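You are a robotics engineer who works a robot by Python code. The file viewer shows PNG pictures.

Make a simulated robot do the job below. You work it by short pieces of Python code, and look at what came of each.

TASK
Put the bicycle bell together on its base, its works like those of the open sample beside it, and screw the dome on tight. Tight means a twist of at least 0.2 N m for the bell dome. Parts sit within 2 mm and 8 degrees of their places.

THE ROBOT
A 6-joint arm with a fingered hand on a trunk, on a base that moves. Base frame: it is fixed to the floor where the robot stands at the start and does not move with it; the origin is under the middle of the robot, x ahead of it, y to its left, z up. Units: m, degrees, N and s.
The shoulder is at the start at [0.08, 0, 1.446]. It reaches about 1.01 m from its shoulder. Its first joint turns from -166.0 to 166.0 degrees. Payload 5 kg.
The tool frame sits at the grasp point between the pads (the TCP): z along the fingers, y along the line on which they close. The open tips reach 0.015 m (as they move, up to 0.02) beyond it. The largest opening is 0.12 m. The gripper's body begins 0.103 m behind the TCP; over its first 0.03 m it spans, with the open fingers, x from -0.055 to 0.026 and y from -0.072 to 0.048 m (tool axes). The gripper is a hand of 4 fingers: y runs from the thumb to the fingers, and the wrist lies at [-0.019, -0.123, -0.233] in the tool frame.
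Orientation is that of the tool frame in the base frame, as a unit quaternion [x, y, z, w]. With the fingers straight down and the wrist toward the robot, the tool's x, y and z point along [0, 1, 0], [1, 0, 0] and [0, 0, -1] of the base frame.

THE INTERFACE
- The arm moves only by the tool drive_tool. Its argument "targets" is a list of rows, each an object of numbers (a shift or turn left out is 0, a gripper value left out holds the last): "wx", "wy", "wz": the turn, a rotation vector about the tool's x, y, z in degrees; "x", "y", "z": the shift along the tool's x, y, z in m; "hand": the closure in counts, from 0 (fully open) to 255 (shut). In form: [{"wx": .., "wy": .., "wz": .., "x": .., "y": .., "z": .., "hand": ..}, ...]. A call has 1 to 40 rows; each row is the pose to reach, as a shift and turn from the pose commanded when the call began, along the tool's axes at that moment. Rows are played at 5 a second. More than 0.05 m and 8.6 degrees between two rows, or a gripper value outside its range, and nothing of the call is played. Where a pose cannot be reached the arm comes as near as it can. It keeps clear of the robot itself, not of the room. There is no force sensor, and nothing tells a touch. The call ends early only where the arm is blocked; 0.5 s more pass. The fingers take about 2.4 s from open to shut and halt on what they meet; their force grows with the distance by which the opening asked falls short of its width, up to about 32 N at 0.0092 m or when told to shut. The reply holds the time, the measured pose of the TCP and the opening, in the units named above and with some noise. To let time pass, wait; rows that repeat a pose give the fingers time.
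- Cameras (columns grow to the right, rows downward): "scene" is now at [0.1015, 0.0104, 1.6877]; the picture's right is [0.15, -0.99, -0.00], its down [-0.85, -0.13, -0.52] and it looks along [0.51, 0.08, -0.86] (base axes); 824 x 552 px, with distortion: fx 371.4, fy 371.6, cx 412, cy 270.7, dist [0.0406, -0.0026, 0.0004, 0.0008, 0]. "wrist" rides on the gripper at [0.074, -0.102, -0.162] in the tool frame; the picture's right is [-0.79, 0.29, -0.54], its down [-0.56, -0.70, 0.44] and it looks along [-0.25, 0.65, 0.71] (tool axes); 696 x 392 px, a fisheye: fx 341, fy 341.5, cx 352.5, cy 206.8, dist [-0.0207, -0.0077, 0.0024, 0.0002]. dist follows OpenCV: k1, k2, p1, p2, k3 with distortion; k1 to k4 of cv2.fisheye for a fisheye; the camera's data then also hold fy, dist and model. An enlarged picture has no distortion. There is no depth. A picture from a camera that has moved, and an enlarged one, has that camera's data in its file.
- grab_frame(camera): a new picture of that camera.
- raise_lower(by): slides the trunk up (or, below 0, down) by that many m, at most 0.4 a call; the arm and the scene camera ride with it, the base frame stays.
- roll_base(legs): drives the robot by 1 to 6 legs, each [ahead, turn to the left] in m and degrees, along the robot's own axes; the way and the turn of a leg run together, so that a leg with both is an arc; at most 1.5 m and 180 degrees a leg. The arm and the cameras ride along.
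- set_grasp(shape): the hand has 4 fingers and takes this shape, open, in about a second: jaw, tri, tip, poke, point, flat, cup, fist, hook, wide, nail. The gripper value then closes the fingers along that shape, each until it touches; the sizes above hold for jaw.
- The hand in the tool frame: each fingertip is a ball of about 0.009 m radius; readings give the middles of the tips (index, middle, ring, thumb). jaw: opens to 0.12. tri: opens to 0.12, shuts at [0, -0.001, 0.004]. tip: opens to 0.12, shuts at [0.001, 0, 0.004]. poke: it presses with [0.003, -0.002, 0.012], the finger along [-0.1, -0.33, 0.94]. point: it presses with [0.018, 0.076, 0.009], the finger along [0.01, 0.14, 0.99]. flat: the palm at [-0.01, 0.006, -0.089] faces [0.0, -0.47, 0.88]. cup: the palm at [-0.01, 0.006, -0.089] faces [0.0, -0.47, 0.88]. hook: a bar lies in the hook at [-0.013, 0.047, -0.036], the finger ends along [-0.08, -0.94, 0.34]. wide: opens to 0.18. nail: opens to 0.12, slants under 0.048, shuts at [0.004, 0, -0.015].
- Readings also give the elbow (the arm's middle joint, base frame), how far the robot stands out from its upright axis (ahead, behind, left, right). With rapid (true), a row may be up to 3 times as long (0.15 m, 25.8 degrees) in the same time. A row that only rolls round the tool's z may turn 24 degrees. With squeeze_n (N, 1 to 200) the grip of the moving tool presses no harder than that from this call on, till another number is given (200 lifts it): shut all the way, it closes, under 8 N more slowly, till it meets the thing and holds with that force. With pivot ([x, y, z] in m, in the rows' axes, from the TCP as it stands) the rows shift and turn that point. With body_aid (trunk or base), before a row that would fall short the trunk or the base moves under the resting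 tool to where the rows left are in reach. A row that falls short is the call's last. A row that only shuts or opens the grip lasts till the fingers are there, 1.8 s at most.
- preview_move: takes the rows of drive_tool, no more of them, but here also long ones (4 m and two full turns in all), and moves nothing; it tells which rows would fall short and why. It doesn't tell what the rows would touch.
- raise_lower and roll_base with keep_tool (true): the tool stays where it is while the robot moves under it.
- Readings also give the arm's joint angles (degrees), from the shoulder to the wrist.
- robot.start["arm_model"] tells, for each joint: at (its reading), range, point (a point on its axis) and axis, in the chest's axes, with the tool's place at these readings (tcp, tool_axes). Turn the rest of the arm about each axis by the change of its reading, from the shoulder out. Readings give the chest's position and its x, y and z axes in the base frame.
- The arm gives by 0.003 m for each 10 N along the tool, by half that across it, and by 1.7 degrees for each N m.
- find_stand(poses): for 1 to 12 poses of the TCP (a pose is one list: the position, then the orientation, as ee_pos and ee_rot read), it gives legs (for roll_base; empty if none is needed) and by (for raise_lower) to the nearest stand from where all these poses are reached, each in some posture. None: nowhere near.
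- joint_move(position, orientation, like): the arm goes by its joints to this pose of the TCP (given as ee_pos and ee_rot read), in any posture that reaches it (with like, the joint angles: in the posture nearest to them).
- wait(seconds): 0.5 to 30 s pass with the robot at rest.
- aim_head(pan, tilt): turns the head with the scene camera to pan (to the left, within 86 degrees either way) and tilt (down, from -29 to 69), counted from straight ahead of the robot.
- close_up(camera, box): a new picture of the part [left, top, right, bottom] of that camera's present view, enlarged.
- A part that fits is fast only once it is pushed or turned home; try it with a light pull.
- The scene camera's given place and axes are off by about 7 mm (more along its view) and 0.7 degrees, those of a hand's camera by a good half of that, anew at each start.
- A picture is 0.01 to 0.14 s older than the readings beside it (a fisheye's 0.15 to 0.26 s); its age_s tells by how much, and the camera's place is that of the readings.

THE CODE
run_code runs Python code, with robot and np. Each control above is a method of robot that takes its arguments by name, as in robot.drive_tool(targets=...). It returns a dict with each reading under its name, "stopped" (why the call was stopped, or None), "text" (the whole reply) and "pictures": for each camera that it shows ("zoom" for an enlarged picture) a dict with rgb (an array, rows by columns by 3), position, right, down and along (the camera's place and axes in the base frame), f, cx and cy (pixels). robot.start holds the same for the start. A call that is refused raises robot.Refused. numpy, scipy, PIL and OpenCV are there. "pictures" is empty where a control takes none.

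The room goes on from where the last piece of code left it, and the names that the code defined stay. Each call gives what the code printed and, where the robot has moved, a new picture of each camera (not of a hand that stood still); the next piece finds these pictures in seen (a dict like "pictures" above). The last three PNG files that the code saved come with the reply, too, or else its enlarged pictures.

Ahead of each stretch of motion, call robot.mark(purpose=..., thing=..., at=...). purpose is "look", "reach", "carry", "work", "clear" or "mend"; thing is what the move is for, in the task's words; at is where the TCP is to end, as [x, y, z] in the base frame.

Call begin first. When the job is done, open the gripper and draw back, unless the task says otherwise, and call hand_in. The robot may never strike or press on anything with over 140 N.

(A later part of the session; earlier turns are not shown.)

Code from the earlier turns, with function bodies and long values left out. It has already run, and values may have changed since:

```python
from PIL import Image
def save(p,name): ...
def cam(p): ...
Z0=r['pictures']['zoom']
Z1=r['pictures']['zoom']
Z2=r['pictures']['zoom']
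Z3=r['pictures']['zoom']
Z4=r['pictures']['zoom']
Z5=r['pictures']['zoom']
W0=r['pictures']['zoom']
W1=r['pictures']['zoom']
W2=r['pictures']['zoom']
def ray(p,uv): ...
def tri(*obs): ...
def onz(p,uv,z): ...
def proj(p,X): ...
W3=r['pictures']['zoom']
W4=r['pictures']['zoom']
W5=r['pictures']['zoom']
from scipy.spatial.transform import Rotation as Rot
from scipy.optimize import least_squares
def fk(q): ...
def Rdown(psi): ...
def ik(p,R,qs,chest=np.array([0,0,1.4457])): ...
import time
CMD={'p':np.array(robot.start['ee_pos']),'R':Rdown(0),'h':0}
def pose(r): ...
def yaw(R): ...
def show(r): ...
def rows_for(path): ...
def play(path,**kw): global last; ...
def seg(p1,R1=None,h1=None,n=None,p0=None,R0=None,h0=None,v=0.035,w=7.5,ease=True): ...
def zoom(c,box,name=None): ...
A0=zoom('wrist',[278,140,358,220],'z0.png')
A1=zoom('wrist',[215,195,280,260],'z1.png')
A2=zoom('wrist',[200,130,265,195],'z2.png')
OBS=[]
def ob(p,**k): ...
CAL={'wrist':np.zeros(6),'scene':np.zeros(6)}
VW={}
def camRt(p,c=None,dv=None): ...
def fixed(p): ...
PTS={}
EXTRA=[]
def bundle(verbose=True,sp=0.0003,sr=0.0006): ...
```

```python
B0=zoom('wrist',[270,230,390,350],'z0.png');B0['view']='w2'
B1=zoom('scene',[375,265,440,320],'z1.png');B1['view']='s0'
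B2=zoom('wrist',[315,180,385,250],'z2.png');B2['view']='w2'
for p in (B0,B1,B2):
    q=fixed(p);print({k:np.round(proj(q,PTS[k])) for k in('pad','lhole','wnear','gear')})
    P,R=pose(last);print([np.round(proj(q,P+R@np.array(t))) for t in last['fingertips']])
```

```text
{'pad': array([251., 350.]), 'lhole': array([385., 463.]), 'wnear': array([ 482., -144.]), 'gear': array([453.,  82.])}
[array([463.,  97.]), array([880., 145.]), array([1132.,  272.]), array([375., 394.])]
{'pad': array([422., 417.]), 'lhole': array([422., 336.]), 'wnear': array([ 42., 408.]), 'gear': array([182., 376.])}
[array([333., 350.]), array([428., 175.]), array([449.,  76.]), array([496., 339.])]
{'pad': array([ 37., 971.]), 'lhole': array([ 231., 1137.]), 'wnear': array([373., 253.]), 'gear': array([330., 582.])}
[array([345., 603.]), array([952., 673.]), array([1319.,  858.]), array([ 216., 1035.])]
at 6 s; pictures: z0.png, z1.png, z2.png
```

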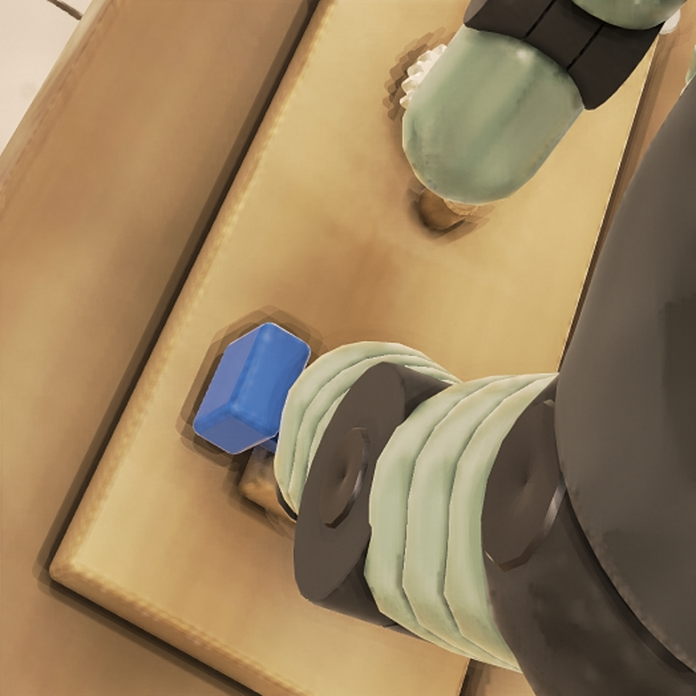

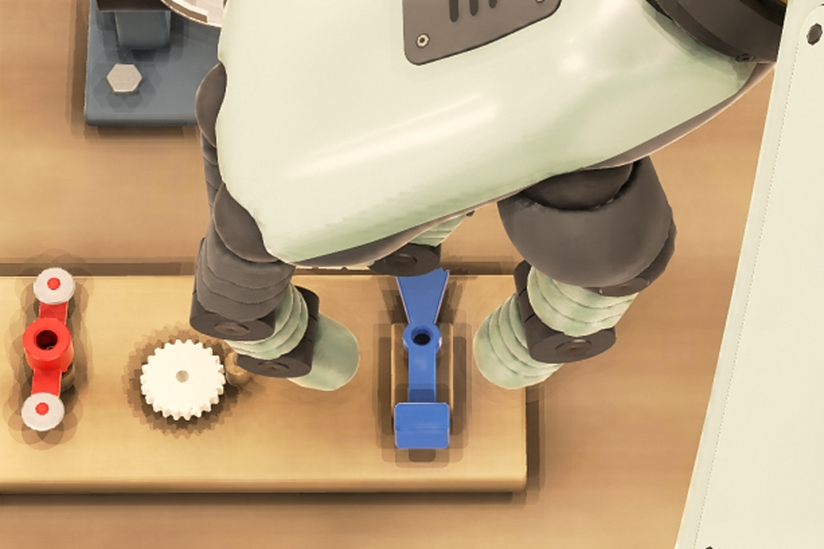

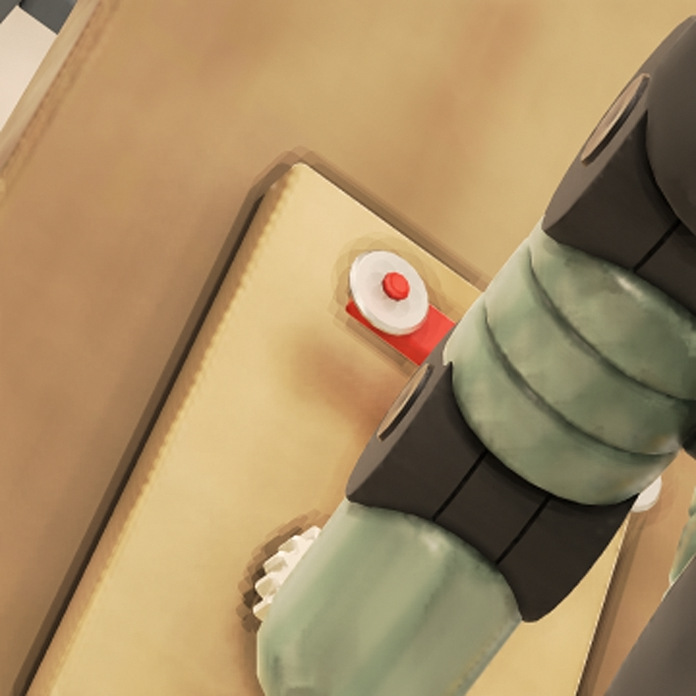

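```python
ob(B0,pad=(269,378),cNR=(54,570))
ob(B2,wnear=(397,285),cNL=(298,165))
ob(A1,cNR=(172,541));ob(A2,cNL=(108,162));ob(Z2,cNR=(707,410),cNL=(116,410));ob(W3,cNR=(436,612))
ob(B1,pad=(422,417),lhole=(422,337),gear=(182,376),wnear=(42,408),wfar=(54,284),hub=(45,340),b1=(124,77))
B3=zoom('wrist',[400,295,500,391],'z0.png');B3['view']='w2'
bundle()
q=fixed(B3);print({k:np.round(proj(q,PTS[k])) for k in('b1','b2','b3','gpin','lpin','post')})
```

```text
cost 30.845957657642174 wrist [5.7209 1.5365 3.6547] [ 0.4413 -0.2917  0.1859] sd [2.5976 2.2571 3.7055] 
scene [-1.8997 -9.8857 -1.1766] [-0.6687 -0.095   0.2462]
b1 [0.6068 0.1827 0.8031] sd [2.  3.2 5.9]
b2 [0.6172 0.1148 0.8024] sd [2.  2.9 6. ]
b3 [0.6552 0.1205 0.8023] sd [2.2 3.  6. ]
cNL [0.4805 0.2044 0.8039] sd [1.7 2.9 5.8]
cNR [0.5031 0.0566 0.7991] sd [1.3 2.1 6. ]
gear [0.5145 0.1487 0.8124] sd [1.6 2.7 5.9]
gpin [0.6374 0.1376 0.8539] sd [2.1 3.  5.8]
hub [0.5135 0.1835 0.8266] sd [1.7 2.9 5.8]
lhole [0.5341 0.088  0.8141] sd [1.5 2.4 5.9]
lpin [0.6138 0.1448 0.8537] sd [2.  3.  5.7]
pad [0.5071 0.0839 0.8231] sd [1.4 2.3 5.9]
post [0.6307 0.1509 0.8729] sd [2.  3.1 5.7]
sb2 [ 0.6662 -0.0002  0.7999] sd [2.3 2.5 6.1]
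sb3 [0.7036 0.0046 0.8011] sd [2.6 2.7 6.2]
sgear [0.6863 0.0223 0.8527] sd [2.4 2.7 5.9]
slpin [0.6618 0.0298 0.8518] sd [2.2 2.6 5.9]
spad [0.6349 0.0372 0.8594] sd [2.  2.5 5.8]
spost [0.6797 0.0363 0.8711] sd [2.3 2.7 5.8]
sw1 [0.6944 0.0477 0.859 ] sd [2.4 2.8 5.8]
sw2 [0.6658 0.0251 0.8589] sd [2.2 2.6 5.9]
wfar [0.5317 0.1856 0.8225] sd [1.7 2.9 5.8]
wnear [0.4957 0.1813 0.823 ] sd [1.6 2.8 5.7]
worst [('cNR', 'w2', array([ 0.92, -0.03])), ('lpin', 'w0', array([-0.1 , -0.91])), ('cNR', 's0', array([-0.04,  0.67])), ('pad', 'w0', array([-0.01,  0.46])), ('lhole', 'w0', array([ 0.1 , -0.45])), ('spad', 's0', array([-0.01, -0.44]))]
{'b1': array([153., -39.]), 'b2': array([ 90., 327.]), 'b3': array([261., 432.]), 'gpin': array([456., 225.]), 'lpin': array([355.,  91.]), 'post': array([542.,  97.])}
at 6 s; pictures: z0.png
```

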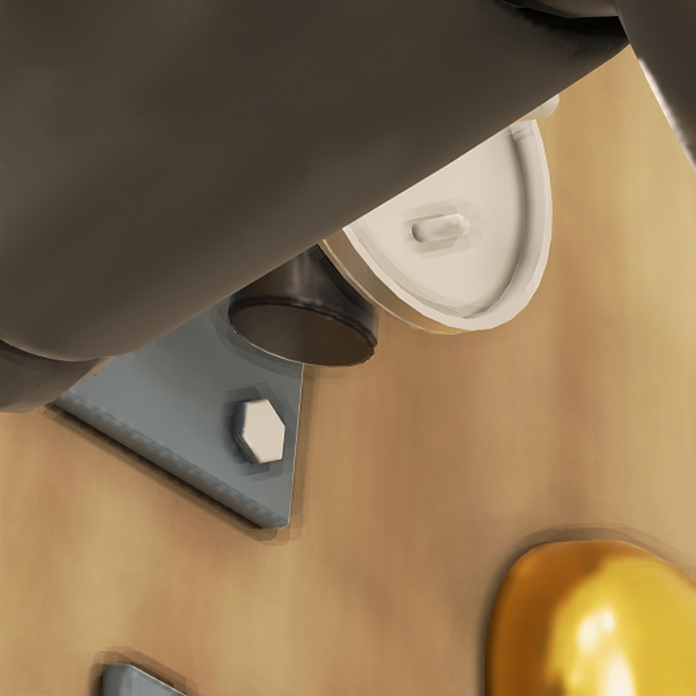

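```python
import cv2
ob(B3,b3=(264,430),gpin=(458,225))
def overlay(p,r=None,pts=(),name='z0.png',rad=0.009,crop=None,sc=1):
    im=np.ascontiguousarray(p['rgb'].copy());q=fixed(p)
    if sc!=1: im=cv2.resize(im,None,fx=sc,fy=sc,interpolation=cv2.INTER_CUBIC)
    S=lambda uv:tuple(int(round(x*16)) for x in ((np.array(uv)+0.5)*sc-0.5))
    if r is not None:
        P,R=pose(r)
        for t in (r['fingertips'][0],r['fingertips'][3]):
            X=P+R@np.array(t);d=X-q['position'];d/=np.linalg.norm(d);a=np.cross(d,[0,0,1]);a/=np.linalg.norm(a);b=np.cross(d,a)
            for th in np.linspace(0,2*np.pi,48): cv2.circle(im,S(proj(q,X+rad*(a*np.cos(th)+b*np.sin(th)))),16,(255,0,255),-1,cv2.LINE_AA,4)
    for X in pts: cv2.circle(im,S(proj(q,X)),20,(0,255,0),-1,cv2.LINE_AA,4)
    if crop is not None: im=im[crop[1]*sc:crop[3]*sc,crop[0]*sc:crop[2]*sc]
    Image.fromarray(im).save(name)
bundle(False)
print(B0['f'],B1['f'])
overlay(B0,last,name='z0.png');overlay(B1,last,name='z1.png',sc=2,crop=(230,230,640,470))
```

```text
cost 31.681836889225014 wrist [5.9224 1.9457 3.5834] [ 0.4973 -0.2786  0.23  ] sd [2.645  2.2475 3.6727] 
scene [-1.4024 -9.4881 -1.6961] [-0.6255 -0.118   0.2744]
worst [('cNR', 'w2', array([ 0.99, -0.02])), ('lpin', 'w0', array([-0.08, -0.89])), ('cNR', 's0', array([-0.05,  0.66])), ('pad', 'w0', array([0.01, 0.48])), ('lhole', 'w0', array([ 0.1 , -0.45])), ('spad', 's0', array([-0.01, -0.44]))]
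1784.4 3709.9
at 6 s; pictures: z0.png, z1.png
```

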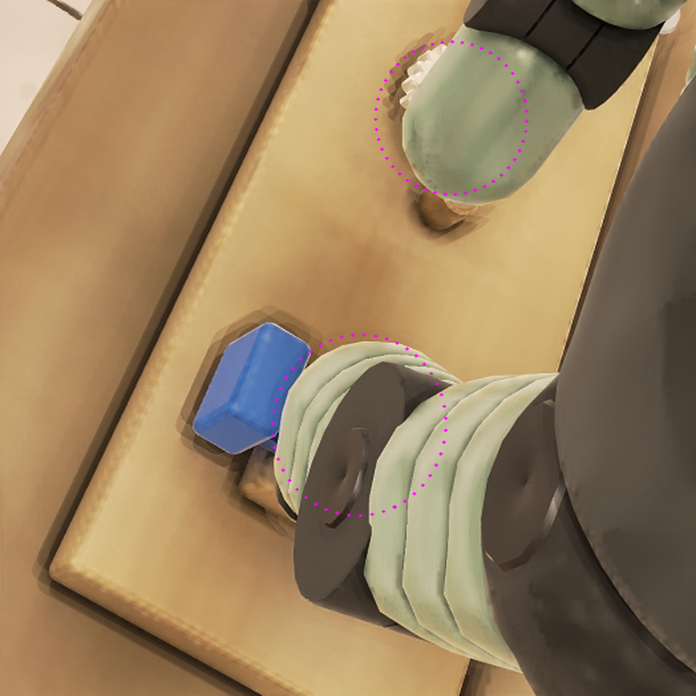

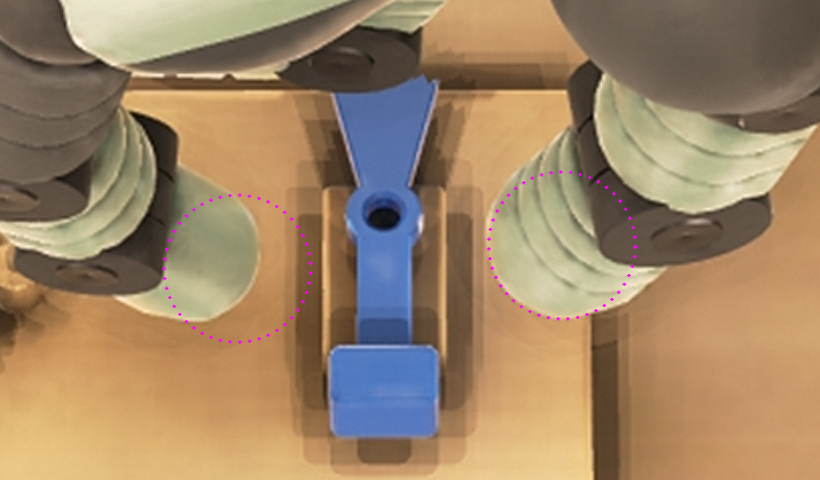

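```python
r=robot.wait(seconds=0.5);show(r);last=r
print(r['text'])
B4=zoom('scene',[388,280,432,312],'z2.png');B4['view']='s0'
B5=zoom('wrist',[290,220,400,330]);B5['view']='w2'
overlay(B5,last,name='z0.png');overlay(B4,last,name='z1.png')
```

```text
t 6.0 stop None pos [0.5029 0.0805 0.8741] yaw 98.83 err mm [ 0.5  1.3 -0.9] rot err [-0.01  0.11 -0.17] open 0.0302 chest [-0.0005, 0.0007, 1.4457]
  tips [[0.0003, 0.0252, 0.0052], [-0.0121, -0.0039, -0.0563], [-0.0333, -0.007, -0.065], [-0.0002, -0.0272, 0.0028]] q [4.7, 12.2, 0.0, 93.1, 38.6, -110.2, -91.3]
clock: 6.0
ee_pos: [0.5029, 0.0805, 0.8741]
ee_rot: [-0.077, 0.997, 0.0, -0.001]
opening: 0.0302
shape: tip
fingertips: [[0.0003, 0.0252, 0.0052], [-0.0121, -0.0039, -0.0563], [-0.0333, -0.007, -0.065], [-0.0002, -0.0272, 0.0028]]
joint angles: [4.7, 12.2, 0.0, 93.1, 38.6, -110.2, -91.3]
elbow: [0.2052, -0.0115, 1.055]
trunk travel left (down, up): [-0.725, 0.115]
robot x, y, heading: [-0.0, -0.0025, -0.0]
stands out: [0.586, 0.296, 0.338, 0.338]
chest position: [-0.0005, 0.0007, 1.4457]
chest axes: [[1.0, 0.0, -0.0001], [0.0, 1.0, 0.0], [0.0001, 0.0, 1.0]]
head pan, tilt: [8.4, 58.9]
at 6 s; pictures: scene, wrist, z2.png, z0.png, z1.png
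```

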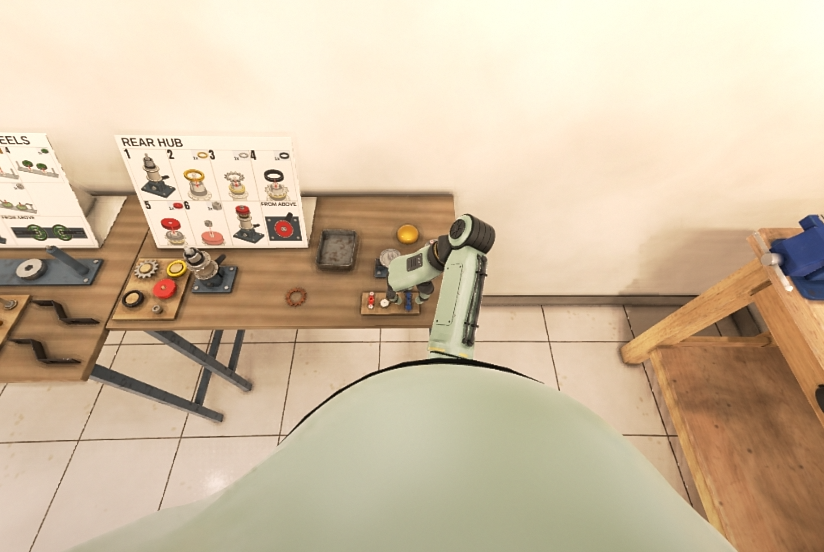

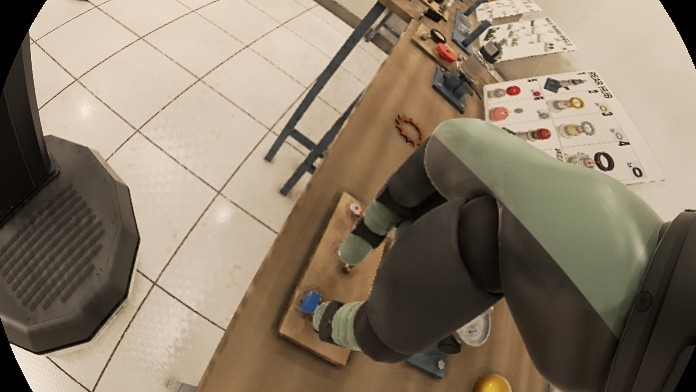

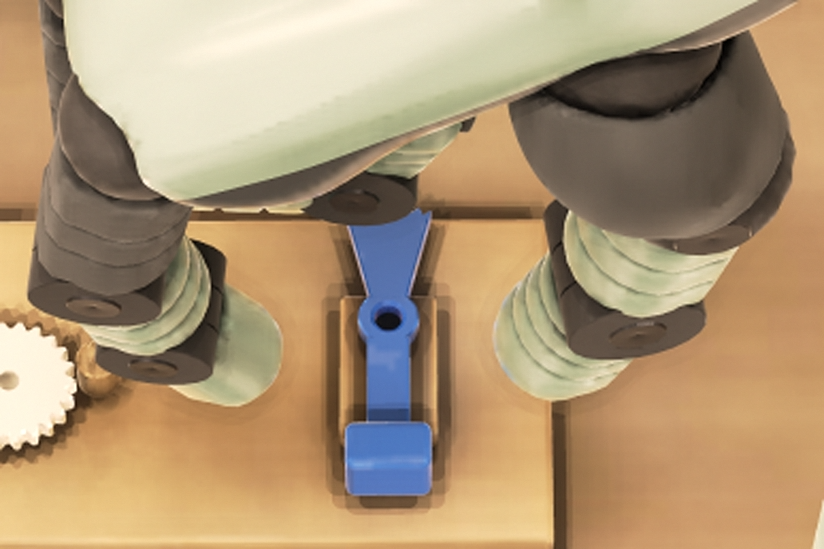

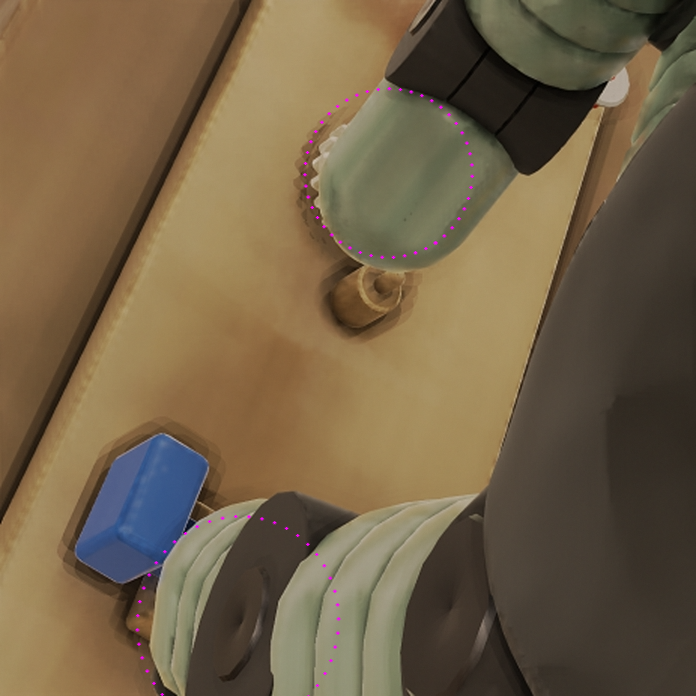

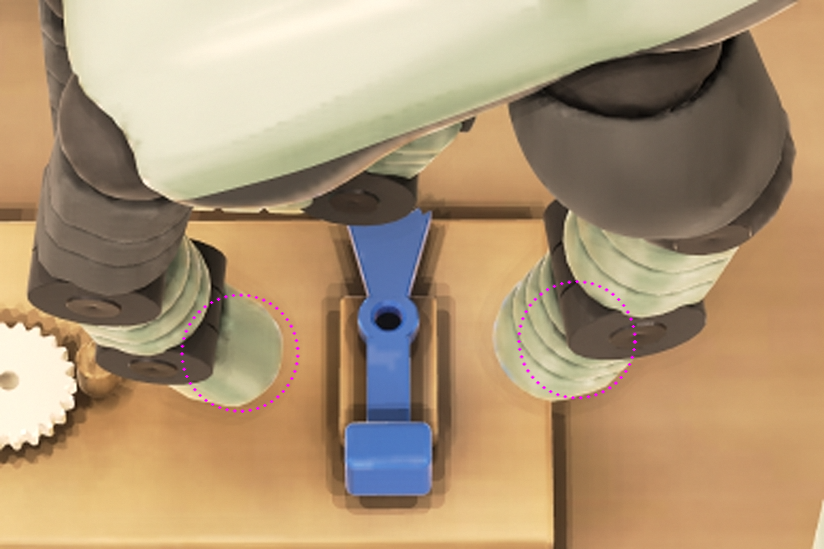

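```python
OBS[:]=[o for o in OBS if o[1]['view']!='w2']
B5['view']='w3'
B6=zoom('wrist',[270,270,360,360],'z0.png');B6['view']='w3'
B7=zoom('wrist',[320,180,390,250],'z1.png');B7['view']='w3'
B8=zoom('wrist',[420,300,510,390],'z2.png');B8['view']='w3'
print(B5['position'],B6['position'],B0['position'],B5['along'],B0['along'])
```

```text
[ 0.445  -0.0309  1.0369] [ 0.445  -0.0309  1.0369] [ 0.445  -0.0312  1.0369] [ 0.1509  0.6832 -0.7145] [ 0.1507  0.6841 -0.7137]
at 6 s; pictures: z0.png, z1.png, z2.png
```

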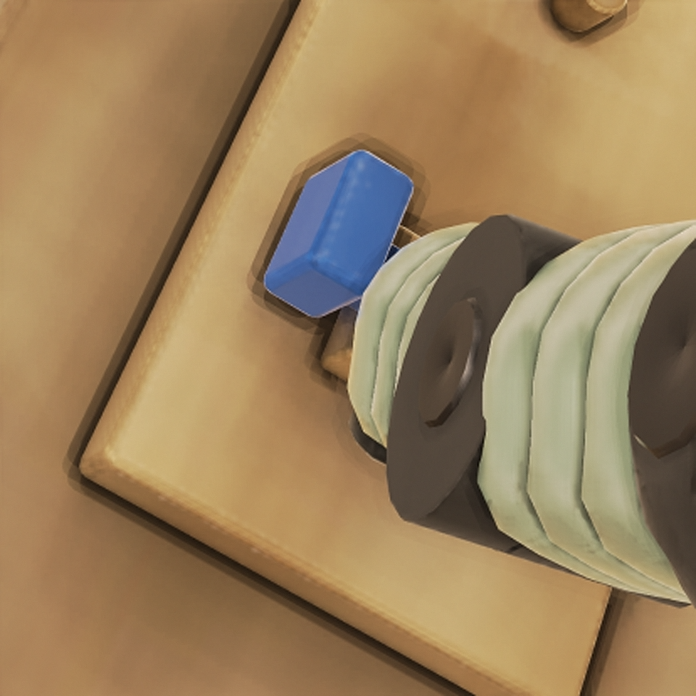

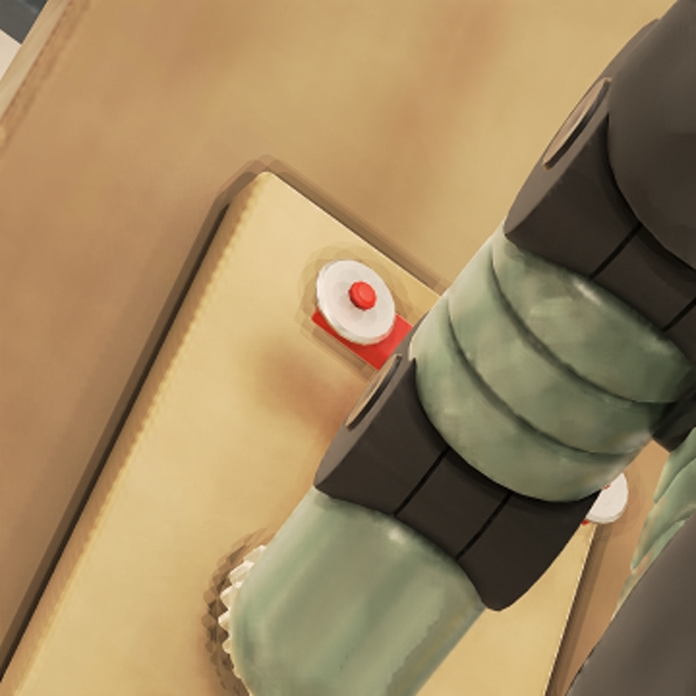

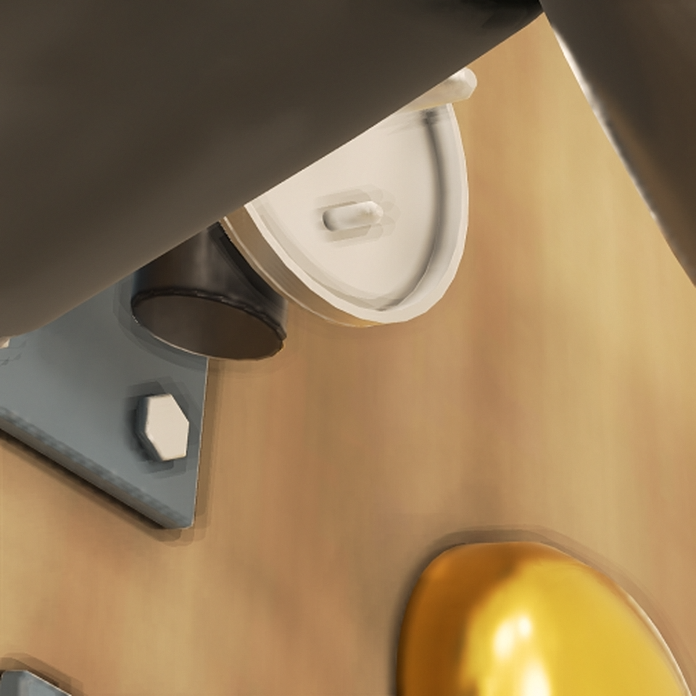

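```python
OBS[:]=[o for o in OBS if o[0] not in('cNR','cNL')]
ob(B6,pad=(362,223));ob(B7,wnear=(363,293));ob(B8,b3=(167,426),gpin=(375,212),post=(465,83))
KNOWN=[]
P,R=pose(last);T=np.array(last['fingertips'])
KNOWN.append((P+R@T[0],B5,(397,190),0.0007))
KNOWN.append((P+R@(T[0]+T[3])/2,B4,(388.5,346),0.0005))
LOOSE={'w1':(0.001,0.003)}
def bundle(verbose=True,sp=0.0003,sr=0.001):
    names=sorted({o[0] for o in OBS if len({x[1]['view'] for x in OBS if x[0]==o[0]})>1})
    views=sorted({o[1]['view'] for o in OBS}|{k[1]['view'] for k in KNOWN})
    X0=[tri(*[(fixed(p),uv) for n,p,uv in OBS if n==k])[0] for k in names]
    nv=len(views)
    def unpack(x):
        return {'wrist':x[:6],'scene':x[6:12]},dict(zip(views,x[12:12+6*nv].reshape(-1,6))),dict(zip(names,x[12+6*nv:].reshape(-1,3)))
    def f(x,det=False):
        c,v,P=unpack(x);res=[];cache={};D=[]
        for n,X,p,uv,s in [(n,P[n],p,uv,0.00012) for n,p,uv in OBS if n in P]+[('known',)+k for k in KNOWN]:
            if id(p) not in cache: cache[id(p)]=camRt(p,c[p['cam']],v[p['view']])
            R,t=cache[id(p)];w=R.T@(X-t)
            e=(np.array([p['cx'],p['cy']])+p['f']*w[:2]/w[2]-uv)
            sig=np.hypot(1.2,s*p['f']/w[2])
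            res+=list(e/sig);D.append((n,p['view'],np.round(e*w[2]/p['f']*1000,2)))
        if det: return D
        res+=list(c['wrist'][:3]/0.003)+list(c['wrist'][3:]/0.005)+list(c['scene'][:3]/0.006)+list(c['scene'][3:]/0.009)
        for k in views:
            a,b=LOOSE.get(k,(sp,sr));res+=list(v[k][:3]/a)+list(v[k][3:]/b)
        for g in EXTRA: res+=list(g(P))
        return np.array(res)
    x0=np.r_[CAL['wrist'],CAL['scene'],np.ravel([VW.get(k,np.zeros(6)) for k in views]),np.ravel(X0)]
    s=least_squares(f,x0,loss='soft_l1',f_scale=2,x_scale=0.001)
    c,v,P=unpack(s.x);CAL.update(c);VW.update(v);PTS.update(P)
    cov=np.linalg.inv(s.jac.T@s.jac);sd=np.sqrt(np.diag(cov))
    print('cost',s.cost,'wrist',c['wrist'][:3]*1000,np.degrees(c['wrist'][3:]),'sd',sd[:3]*1000,'\nscene',c['scene'][:3]*1000,np.degrees(c['scene'][3:]))
    if verbose:
        for k,d in zip(names,sd[12+6*nv:].reshape(-1,3)): print(k,P[k],'sd',np.round(d*1000,1))
        for k in views: print(k,np.round(v[k][:3]*1000,2),np.round(np.degrees(v[k][3:]),2))
    D=f(s.x,True)
    print('worst',sorted(D,key=lambda d:-np.abs(d[2]).max())[:6]);print([d for d in D if d[0]=='known'])
def level(P): 
    z=np.array([P[k][2] for k in('b1','b2','b3','sb2','sb3')]);return np.r_[(z-z.mean())/0.0003,(P['wfar'][2]-P['wnear'][2])/0.0004]
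EXTRA[:]=[level]
bundle()
```

```text
cost 26.948523518087637 wrist [ 4.1711 -0.9787  2.1343] [ 0.2613 -0.1772 -0.0244] sd [0.7115 0.8313 1.0302] 
scene [-3.3746 -9.9821  4.9194] [-0.6834  0.1852  0.209 ]
b1 [0.6038 0.1774 0.8092] sd [1.1 1.1 1.7]
b2 [0.6137 0.1104 0.8091] sd [1.1 0.9 1.7]
b3 [0.651  0.1159 0.8091] sd [1.2 0.9 1.7]
gear [0.5126 0.144  0.8186] sd [0.8 0.8 1.6]
gpin [0.6336 0.133  0.8599] sd [1.1 0.9 1.5]
hub [0.5117 0.1784 0.8324] sd [0.9 0.9 1.6]
lhole [0.5319 0.0842 0.8205] sd [0.8 0.7 1.6]
lpin [0.6104 0.1402 0.8594] sd [1.1 0.9 1.5]
pad [0.5052 0.0802 0.8293] sd [0.7 0.6 1.6]
post [0.6272 0.1462 0.8782] sd [1.1 0.9 1.4]
sb2 [ 0.6608 -0.0033  0.809 ] sd [1.1 0.8 1.7]
sb3 [0.6982 0.0015 0.8091] sd [1.2 0.9 1.7]
sgear [0.6813 0.0192 0.8597] sd [1.2 0.8 1.7]
slpin [0.6573 0.0266 0.8587] sd [1.1 0.8 1.7]
spad [0.6309 0.0341 0.866 ] sd [1.  0.7 1.6]
spost [0.6749 0.0331 0.8776] sd [1.1 0.8 1.6]
sw1 [0.6894 0.0443 0.8657] sd [1.2 0.9 1.7]
sw2 [0.6612 0.022  0.8657] sd [1.1 0.8 1.7]
wfar [0.5296 0.1804 0.8284] sd [0.9 0.9 1.5]
wnear [0.4941 0.1764 0.8285] sd [0.8 0.9 1.5]
s0 [0.02 0.01 0.  ] [-0.    0.01 -0.  ]
w0 [-0.04  0.03  0.02] [ 0.01 -0.01 -0.  ]
w1 [ 1.07 -1.53  0.5 ] [ 0.   -0.04 -0.29]
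w3 [-0.09  0.1  -0.06] [-0.01 -0.    0.04]
worst [('lpin', 'w0', array([-0.05, -0.83])), ('pad', 'w0', array([-0.11,  0.79])), ('spad', 's0', array([-0.01, -0.47])), ('b1', 'w0', array([0.45, 0.08])), ('lpin', 's0', array([-0.1 ,  0.37])), ('sb2', 'w0', array([-0.26, -0.35]))]
[('known', 'w3', array([ 0.11, -0.14])), ('known', 's0', array([-0.03,  0.08]))]
at 6 s; pictures: none, as the robot has not moved
```

```python
def zon(p,uv,xy):
    q=fixed(p);s=least_squares(lambda z:proj(q,[xy[0],xy[1],z[0]])-uv,[0.85],x_scale=0.001);return round(s.x[0],4),np.round(s.fun,1)
def oz(p,uv,z): return onz(fixed(p),uv,z)
cs=[oz(B6,uv,PTS['pad'][2]) for uv in[(359,146),(417,178),(364,299),(308,267)]]
print('pad corners',np.array(cs),[round(np.linalg.norm(cs[i]-cs[i-1]),4) for i in range(4)])
print('pad bottom',zon(B6,(262,286),cs[3]),zon(B6,(316,320),cs[2]))
print('pin feet',zon(A0,(361,292),PTS['lpin']),zon(A0,(489,345),PTS['gpin']),zon(B8,(333,218),PTS['gpin']),'post collar',zon(A0,(449,260),PTS['post']),zon(A0,(443,268),PTS['post']))
for a,b in[('lpin','post'),('gpin','post'),('gpin','lpin'),('slpin','spost'),('sgear','spost'),('sgear','slpin'),('lhole','pad'),('slpin','spad'),('wfar','wnear'),('sw1','sw2'),('b3','b2'),('sb3','sb2'),('b1','b2')]:
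    d=PTS[a]-PTS[b];print(a,b,'dist %.4f ang %.1f dz %.4f'%(np.hypot(*d[:2]),np.degrees(np.arctan2(d[1],d[0])),d[2]))
zl=PTS['lhole'][2]
print('hole dia',np.linalg.norm(oz(A1,(413,284),zl)-oz(A1,(413,313),zl)),np.linalg.norm(oz(A1,(396,298),zl)-oz(A1,(430,298),zl)))
print('sector tips',oz(A1,(526,243),zl-0.001)-PTS['lhole'],oz(A1,(553,328),zl-0.001)-PTS['lhole'])
print('lpin dia',17/5375*0.99,'px: measure')
Image.fromarray(Z4['rgb'][100:340,300:520]).resize((880,960),Image.BICUBIC).save('z0.png')
Image.fromarray(A0['rgb'][150:390,300:560]).resize((1040,960),Image.BICUBIC).save('z1.png')
Image.fromarray(Z3['rgb'][80:440,300:580]).resize((840,1080),Image.BICUBIC).save('z2.png')
```

```text
pad corners [[0.5006 0.0867 0.8293]
 [0.5077 0.0881 0.8293]
 [0.5095 0.074  0.8293]
 [0.5028 0.0729 0.8293]] [np.float64(0.014), np.float64(0.0073), np.float64(0.0142), np.float64(0.0068)]
pad bottom (np.float64(0.819), array([1.9, 3.7])) (np.float64(0.8185), array([0.7, 1.4]))
pin feet (np.float64(0.8535), array([-3.1, -2.7])) (np.float64(0.8532), array([-1., -1.])) (np.float64(0.8527), array([0.4, 2.1])) post collar (np.float64(0.8565), array([0.3, 0.3])) (np.float64(0.8542), array([-0.5, -0.4]))
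lpin post dist 0.0179 ang -160.2 dz -0.0189
gpin post dist 0.0147 ang -64.3 dz -0.0183
gpin lpin dist 0.0242 ang -17.2 dz 0.0005
slpin spost dist 0.0187 ang -159.7 dz -0.0189
sgear spost dist 0.0153 ang -65.2 dz -0.0179
sgear slpin dist 0.0251 ang -17.0 dz 0.0010
lhole pad dist 0.0269 ang 8.6 dz -0.0087
slpin spad dist 0.0274 ang -15.8 dz -0.0073
wfar wnear dist 0.0357 ang 6.5 dz -0.0001
sw1 sw2 dist 0.0359 ang 38.4 dz -0.0000
b3 b2 dist 0.0377 ang 8.3 dz -0.0000
sb3 sb2 dist 0.0377 ang 7.4 dz 0.0001
b1 b2 dist 0.0678 ang 98.4 dz 0.0001
hole dia 0.0045858112208284636 0.00494320492180093
sector tips [ 0.0186  0.0101 -0.001 ] [ 0.021  -0.0037 -0.001 ]
lpin dia 0.0031311627906976743 px: measure
at 6 s; pictures: z0.png, z1.png, z2.png
```

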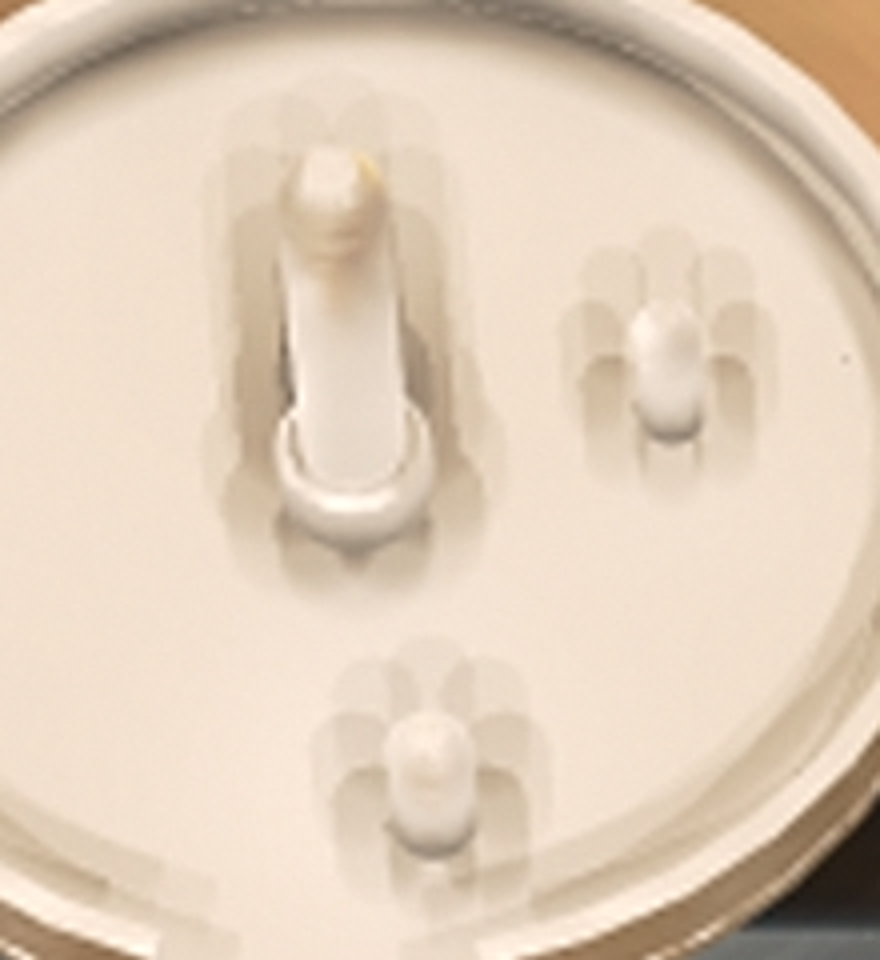

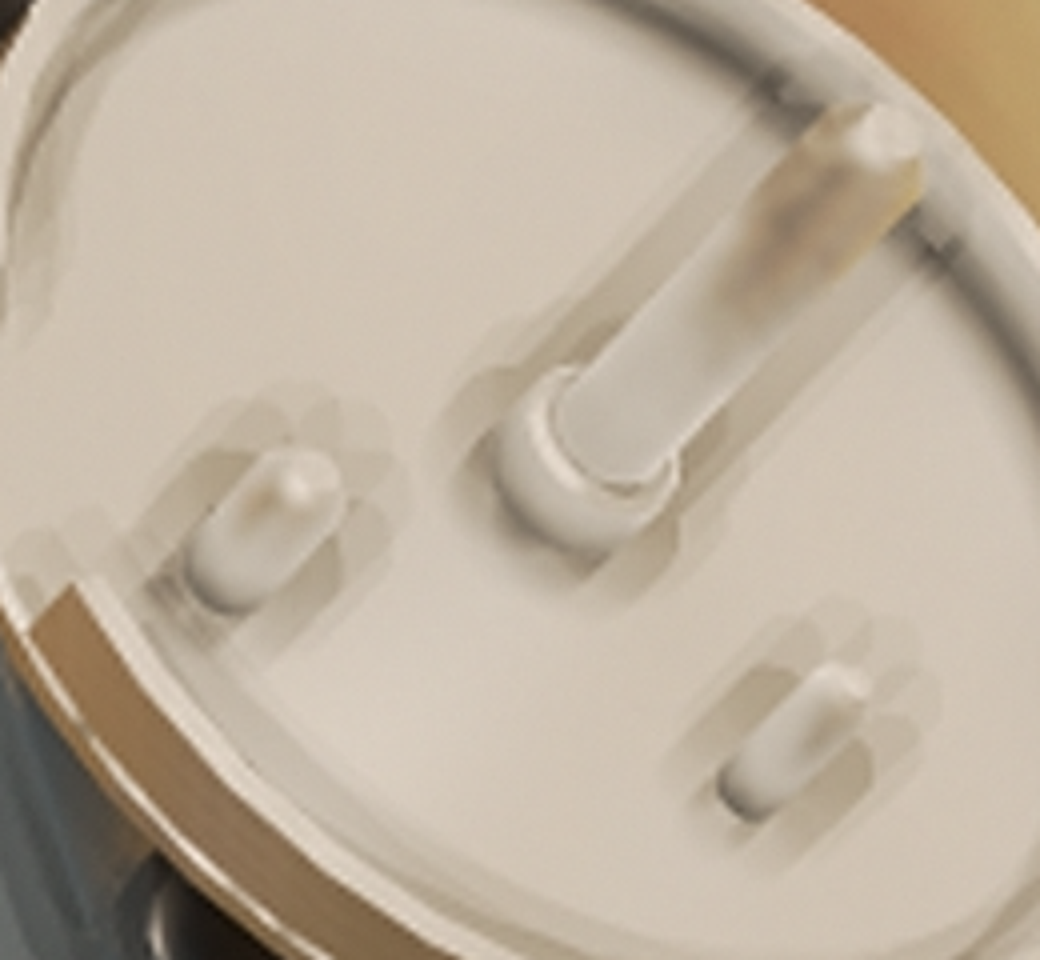

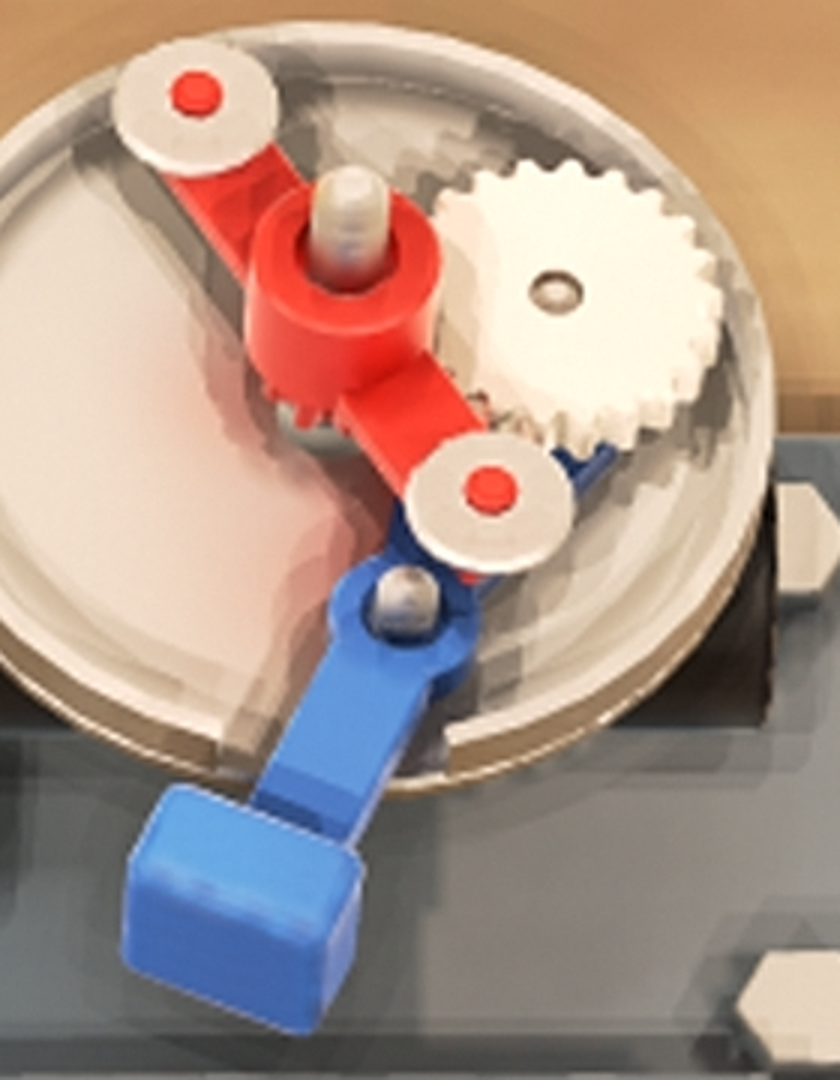

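```python
def err(): return pose(last)[0]-CMD['p']
def settle(s=0.5):
    global last
    last=robot.wait(seconds=s);show(last);return last
def box_at(c,X,half):
    # box in the full picture around a 3D point
    p=robot.grab_frame(camera=c)['pictures'][c];p['cam']=c;R,t=camRt(p);w=R.T@(np.array(X)-t)
    if c=='wrist':
        th=np.arctan2(np.hypot(w[0],w[1]),w[2]);k=p['dist'];td=th*(1+k[0]*th**2+k[1]*th**4+k[2]*th**6+k[3]*th**8);u=td*w[:2]/np.hypot(w[0],w[1]);W,H=696,392
    else:
        u=w[:2]/w[2];u=u*(1+p['dist'][0]*(u@u));W,H=824,552
    uv=np.array([p['cx'],p['cy']])+p['f']*u
    hx,hy=(half,half) if c=='wrist' else (half*1.5,half)
    return [max(0,uv[0]-hx),max(0,uv[1]-hy),min(W,uv[0]+hx),min(H,uv[1]+hy)]
def look(c,X,half,name,view):
    p=zoom(c,box_at(c,X,half),name);p['view']=view;p['r']=last;return p
tgt=np.array([0.5053,0.0812,0.828])
r=play(seg(tgt-err(),Rdown(98.7),None,n=5))
time.sleep(0.5)
C0=look('wrist',PTS['pad'],45,'z0.png','w4');C1=look('scene',PTS['pad'],20,'z1.png','s0')
```

```text
t 7.4 stop None pos [0.5052 0.0809 0.8288] yaw 98.83 err mm [ 0.4  1.  -0.1] rot err [-0.01  0.11  0.13] open 0.0318 chest [-0.0005, 0.0007, 1.4457]
  tips [[0.0003, 0.0252, 0.0052], [-0.0121, -0.0039, -0.0563], [-0.0333, -0.007, -0.065], [-0.0004, -0.0256, 0.0031]] q [4.6, 12.0, 0.0, 85.5, 37.1, -104.0, -96.2]
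at 7 s; pictures: scene, wrist, z0.png, z1.png
```

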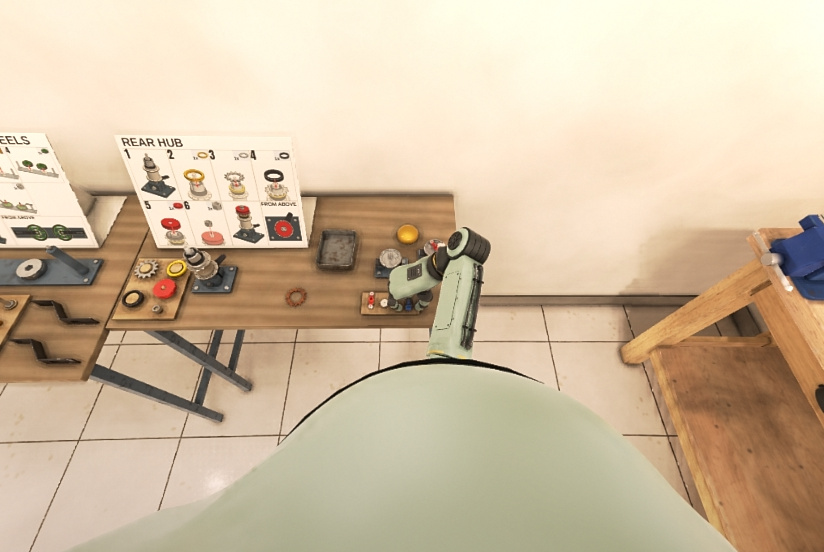

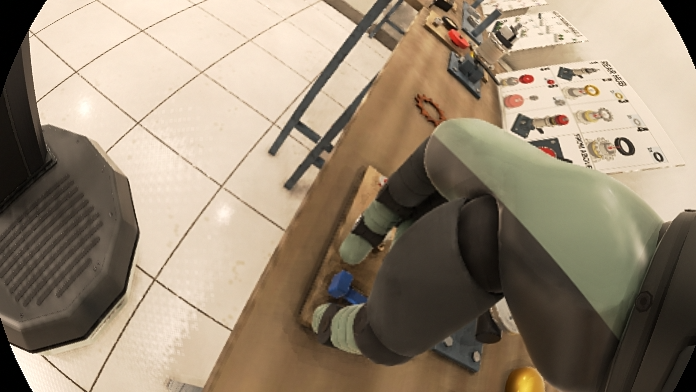

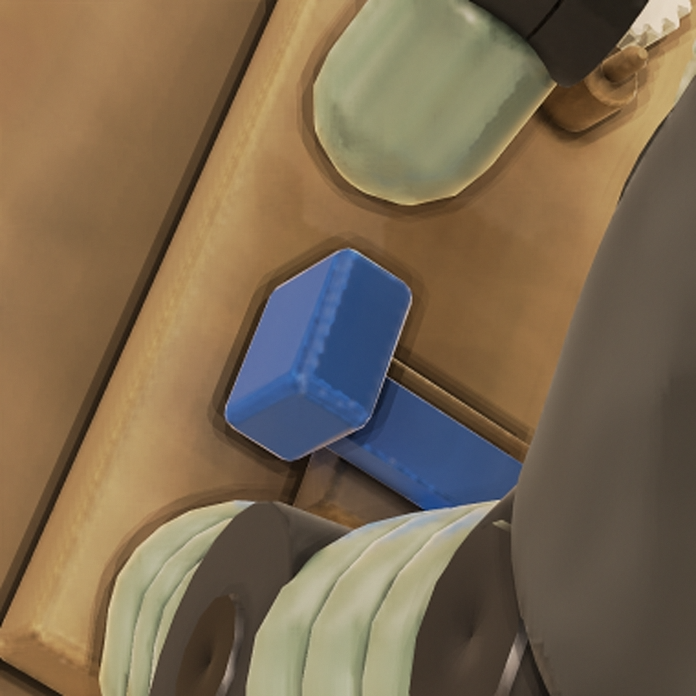

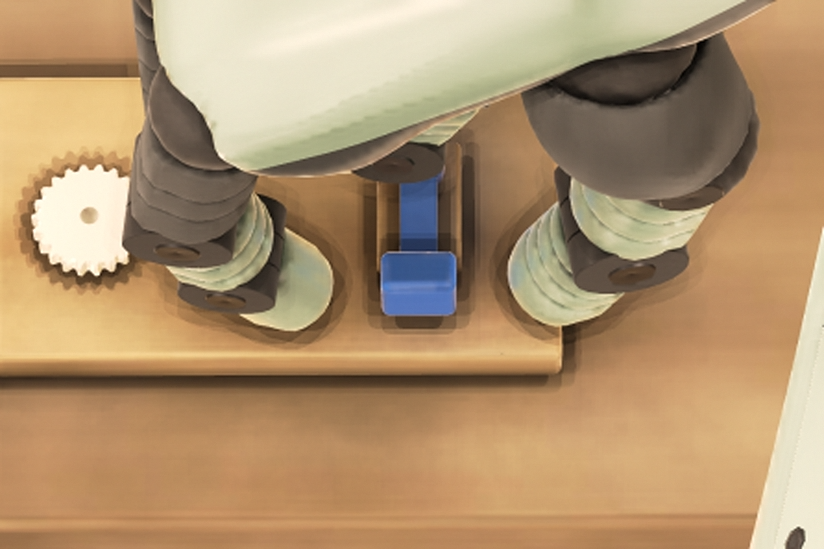

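```python
ob(C0,pad=(356,336));ob(C1,pad=(420,269),gear=(89,215))
P,R=pose(last);T=np.array(last['fingertips'])
KNOWN.append((P+R@(T[0]+T[3])/2,C1,(420.5,277),0.0005))
bundle(False)
print('pad top in tool',R.T@(PTS['pad']-P),'hole',R.T@(PTS['lhole']-P),PTS['pad'],PTS['lpin'])
```

```text
cost 29.451320044651183 wrist [ 4.0696 -0.8251  2.6218] [ 0.2799 -0.2198 -0.0283] sd [0.599  0.8026 0.9607] 
scene [ -2.5204 -10.0766   4.1221] [-0.7032  0.1119  0.2227]
worst [('lpin', 'w0', array([-0.05, -0.85])), ('pad', 'w0', array([-0.13,  0.73])), ('spad', 's0', array([-0.01, -0.48])), ('known', 's0', array([-0.4 ,  0.47])), ('b1', 'w0', array([0.45, 0.07])), ('lpin', 's0', array([-0.1 ,  0.38]))]
[('known', 'w3', array([ 0.27, -0.09])), ('known', 's0', array([ 0.31, -0.21])), ('known', 's0', array([-0.4 ,  0.47]))]
pad top in tool [ 0.0001 -0.0004 -0.0001] hole [-0.0269 -0.0004  0.009 ] [0.5052 0.0805 0.8289] [0.6105 0.1407 0.8587]
at 7 s; pictures: none, as the robot has not moved
```

```python
r=play([(CMD['p'],CMD['R'],255)],squeeze_n=9)
time.sleep(0.4)
C2=look('wrist',PTS['pad'],45,'z0.png','w5');C3=look('scene',PTS['pad'],20,'z1.png','s0')
```

```text
t 9.1 stop None pos [0.505  0.0808 0.829 ] yaw 98.83 err mm [0.2 0.9 0.1] rot err [-0.01  0.11  0.13] open 0.0112 chest [-0.0006, 0.0007, 1.4457]
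  tips [[0.0029, 0.0106, 0.0053], [-0.0116, -0.0044, -0.0618], [-0.0332, -0.0084, -0.0709], [-0.0005, -0.0175, 0.0022]] q [4.6, 12.0, 0.0, 85.6, 37.1, -104.1, -96.2]
at 9 s; pictures: scene, wrist, z0.png, z1.png
```

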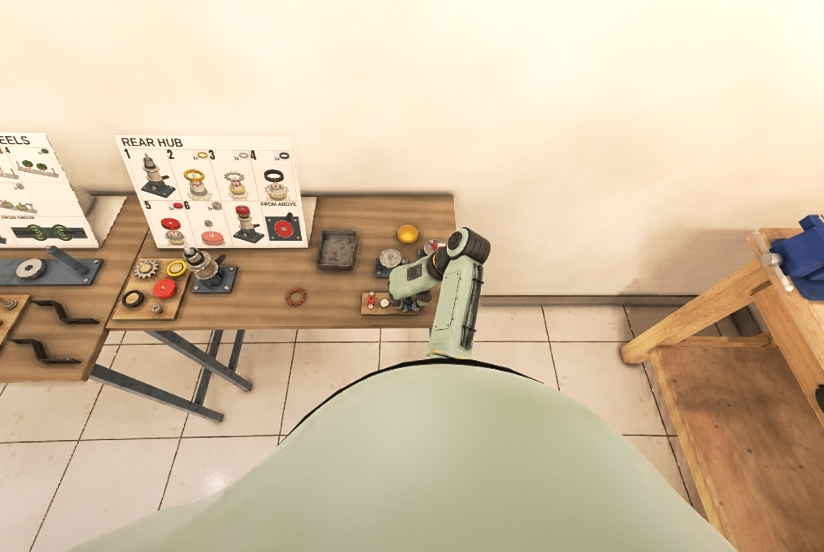

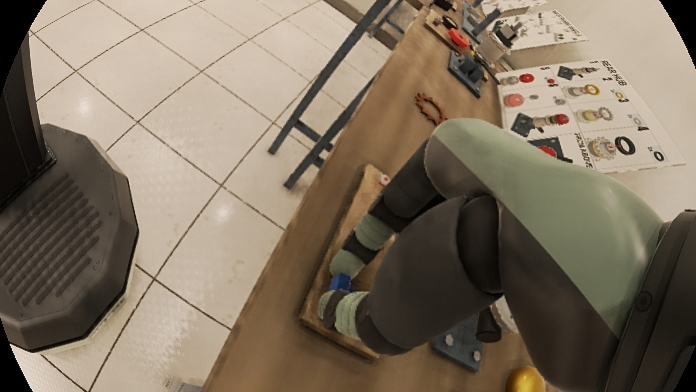

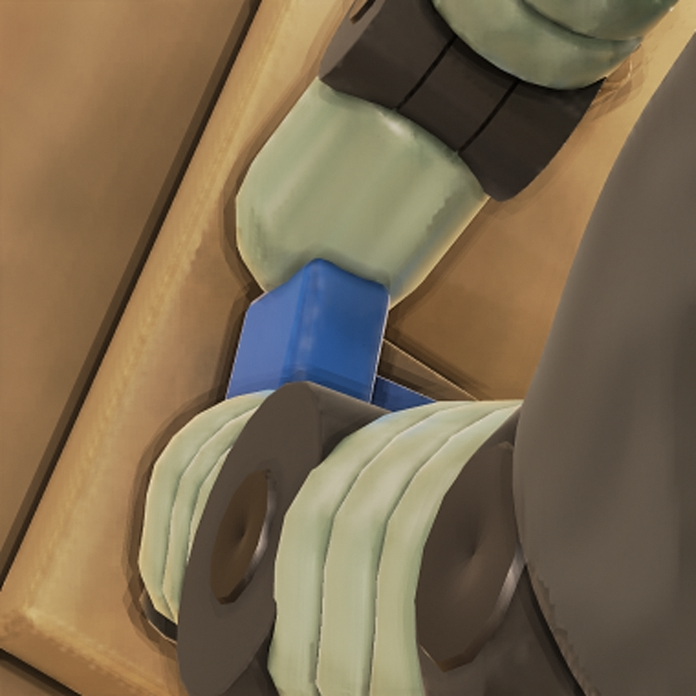

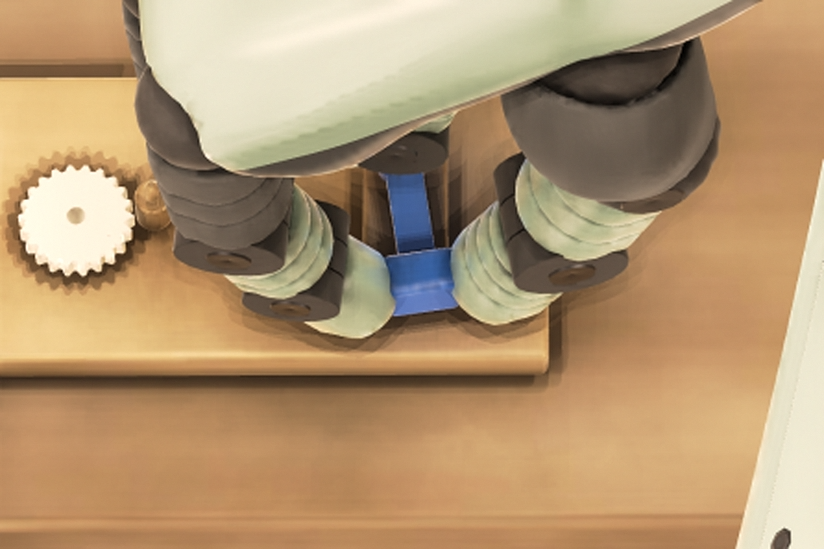

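```python
robot.mark(purpose='carry',thing='lever',at=[0.587,0.151,0.866])
p0=CMD['p'].copy();R0=CMD['R']
def spline(way,R1=None,h1=None,n=10,rs=0.15):
    # smooth Bezier through control points, turning from fraction rs on
    W=[CMD['p']]+[np.array(w,float) for w in way];R0=CMD['R'];R1=R0 if R1 is None else R1
    rv=Rot.from_matrix(R0.T@R1).as_rotvec();out=[]
    for i in range(1,n+1):
        t=i/n;t=0.4*t+0.6*(3*t*t-2*t**3);Q=list(W)
        while len(Q)>1: Q=[a+(b-a)*t for a,b in zip(Q,Q[1:])]
        u=np.clip((i/n-rs)/(1-rs),0,1)
        out.append((Q[0],R0@Rot.from_rotvec(rv*u).as_matrix(),None if h1 is None else CMD['h']+(h1-CMD['h'])*u))
    return out
r=play(spline([p0+[0,0,0.04],p0+[0,0,0.075],[0.572,0.135,0.895]],Rdown(90),None,n=10,rs=0.3))
settle()
P,R=pose(last)
D0=look('wrist',P,45,'z0.png','w6');D1=look('scene',P+[0.012,0,-0.005],19,'z1.png','s0')
```

```text
t 11.7 stop None pos [0.573  0.1362 0.8965] yaw 90.23 err mm [1.  1.2 1.5] rot err [-0.11  0.23  0.23] open 0.0096 chest [-0.0006, 0.0006, 1.4457]
  tips [[0.0019, 0.0107, 0.0052], [-0.0115, -0.0023, -0.0688], [-0.0331, -0.0055, -0.0773], [-0.0005, -0.0175, 0.0022]] q [-1.5, 20.0, 0.0, 85.3, 37.8, -101.6, -79.5]
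t 12.2 stop None pos [0.5729 0.1362 0.8964] yaw 90.23 err mm [0.9 1.2 1.4] rot err [0.   0.11 0.23] open 0.0096 chest [-0.0005, 0.0007, 1.4457]
  tips [[0.0019, 0.0107, 0.0052], [-0.0115, -0.0023, -0.0688], [-0.0331, -0.0055, -0.0773], [-0.0005, -0.0175, 0.0022]] q [-1.5, 19.9, 0.0, 85.4, 37.9, -101.5, -79.6]
at 12 s; pictures: scene, wrist, z0.png, z1.png
```

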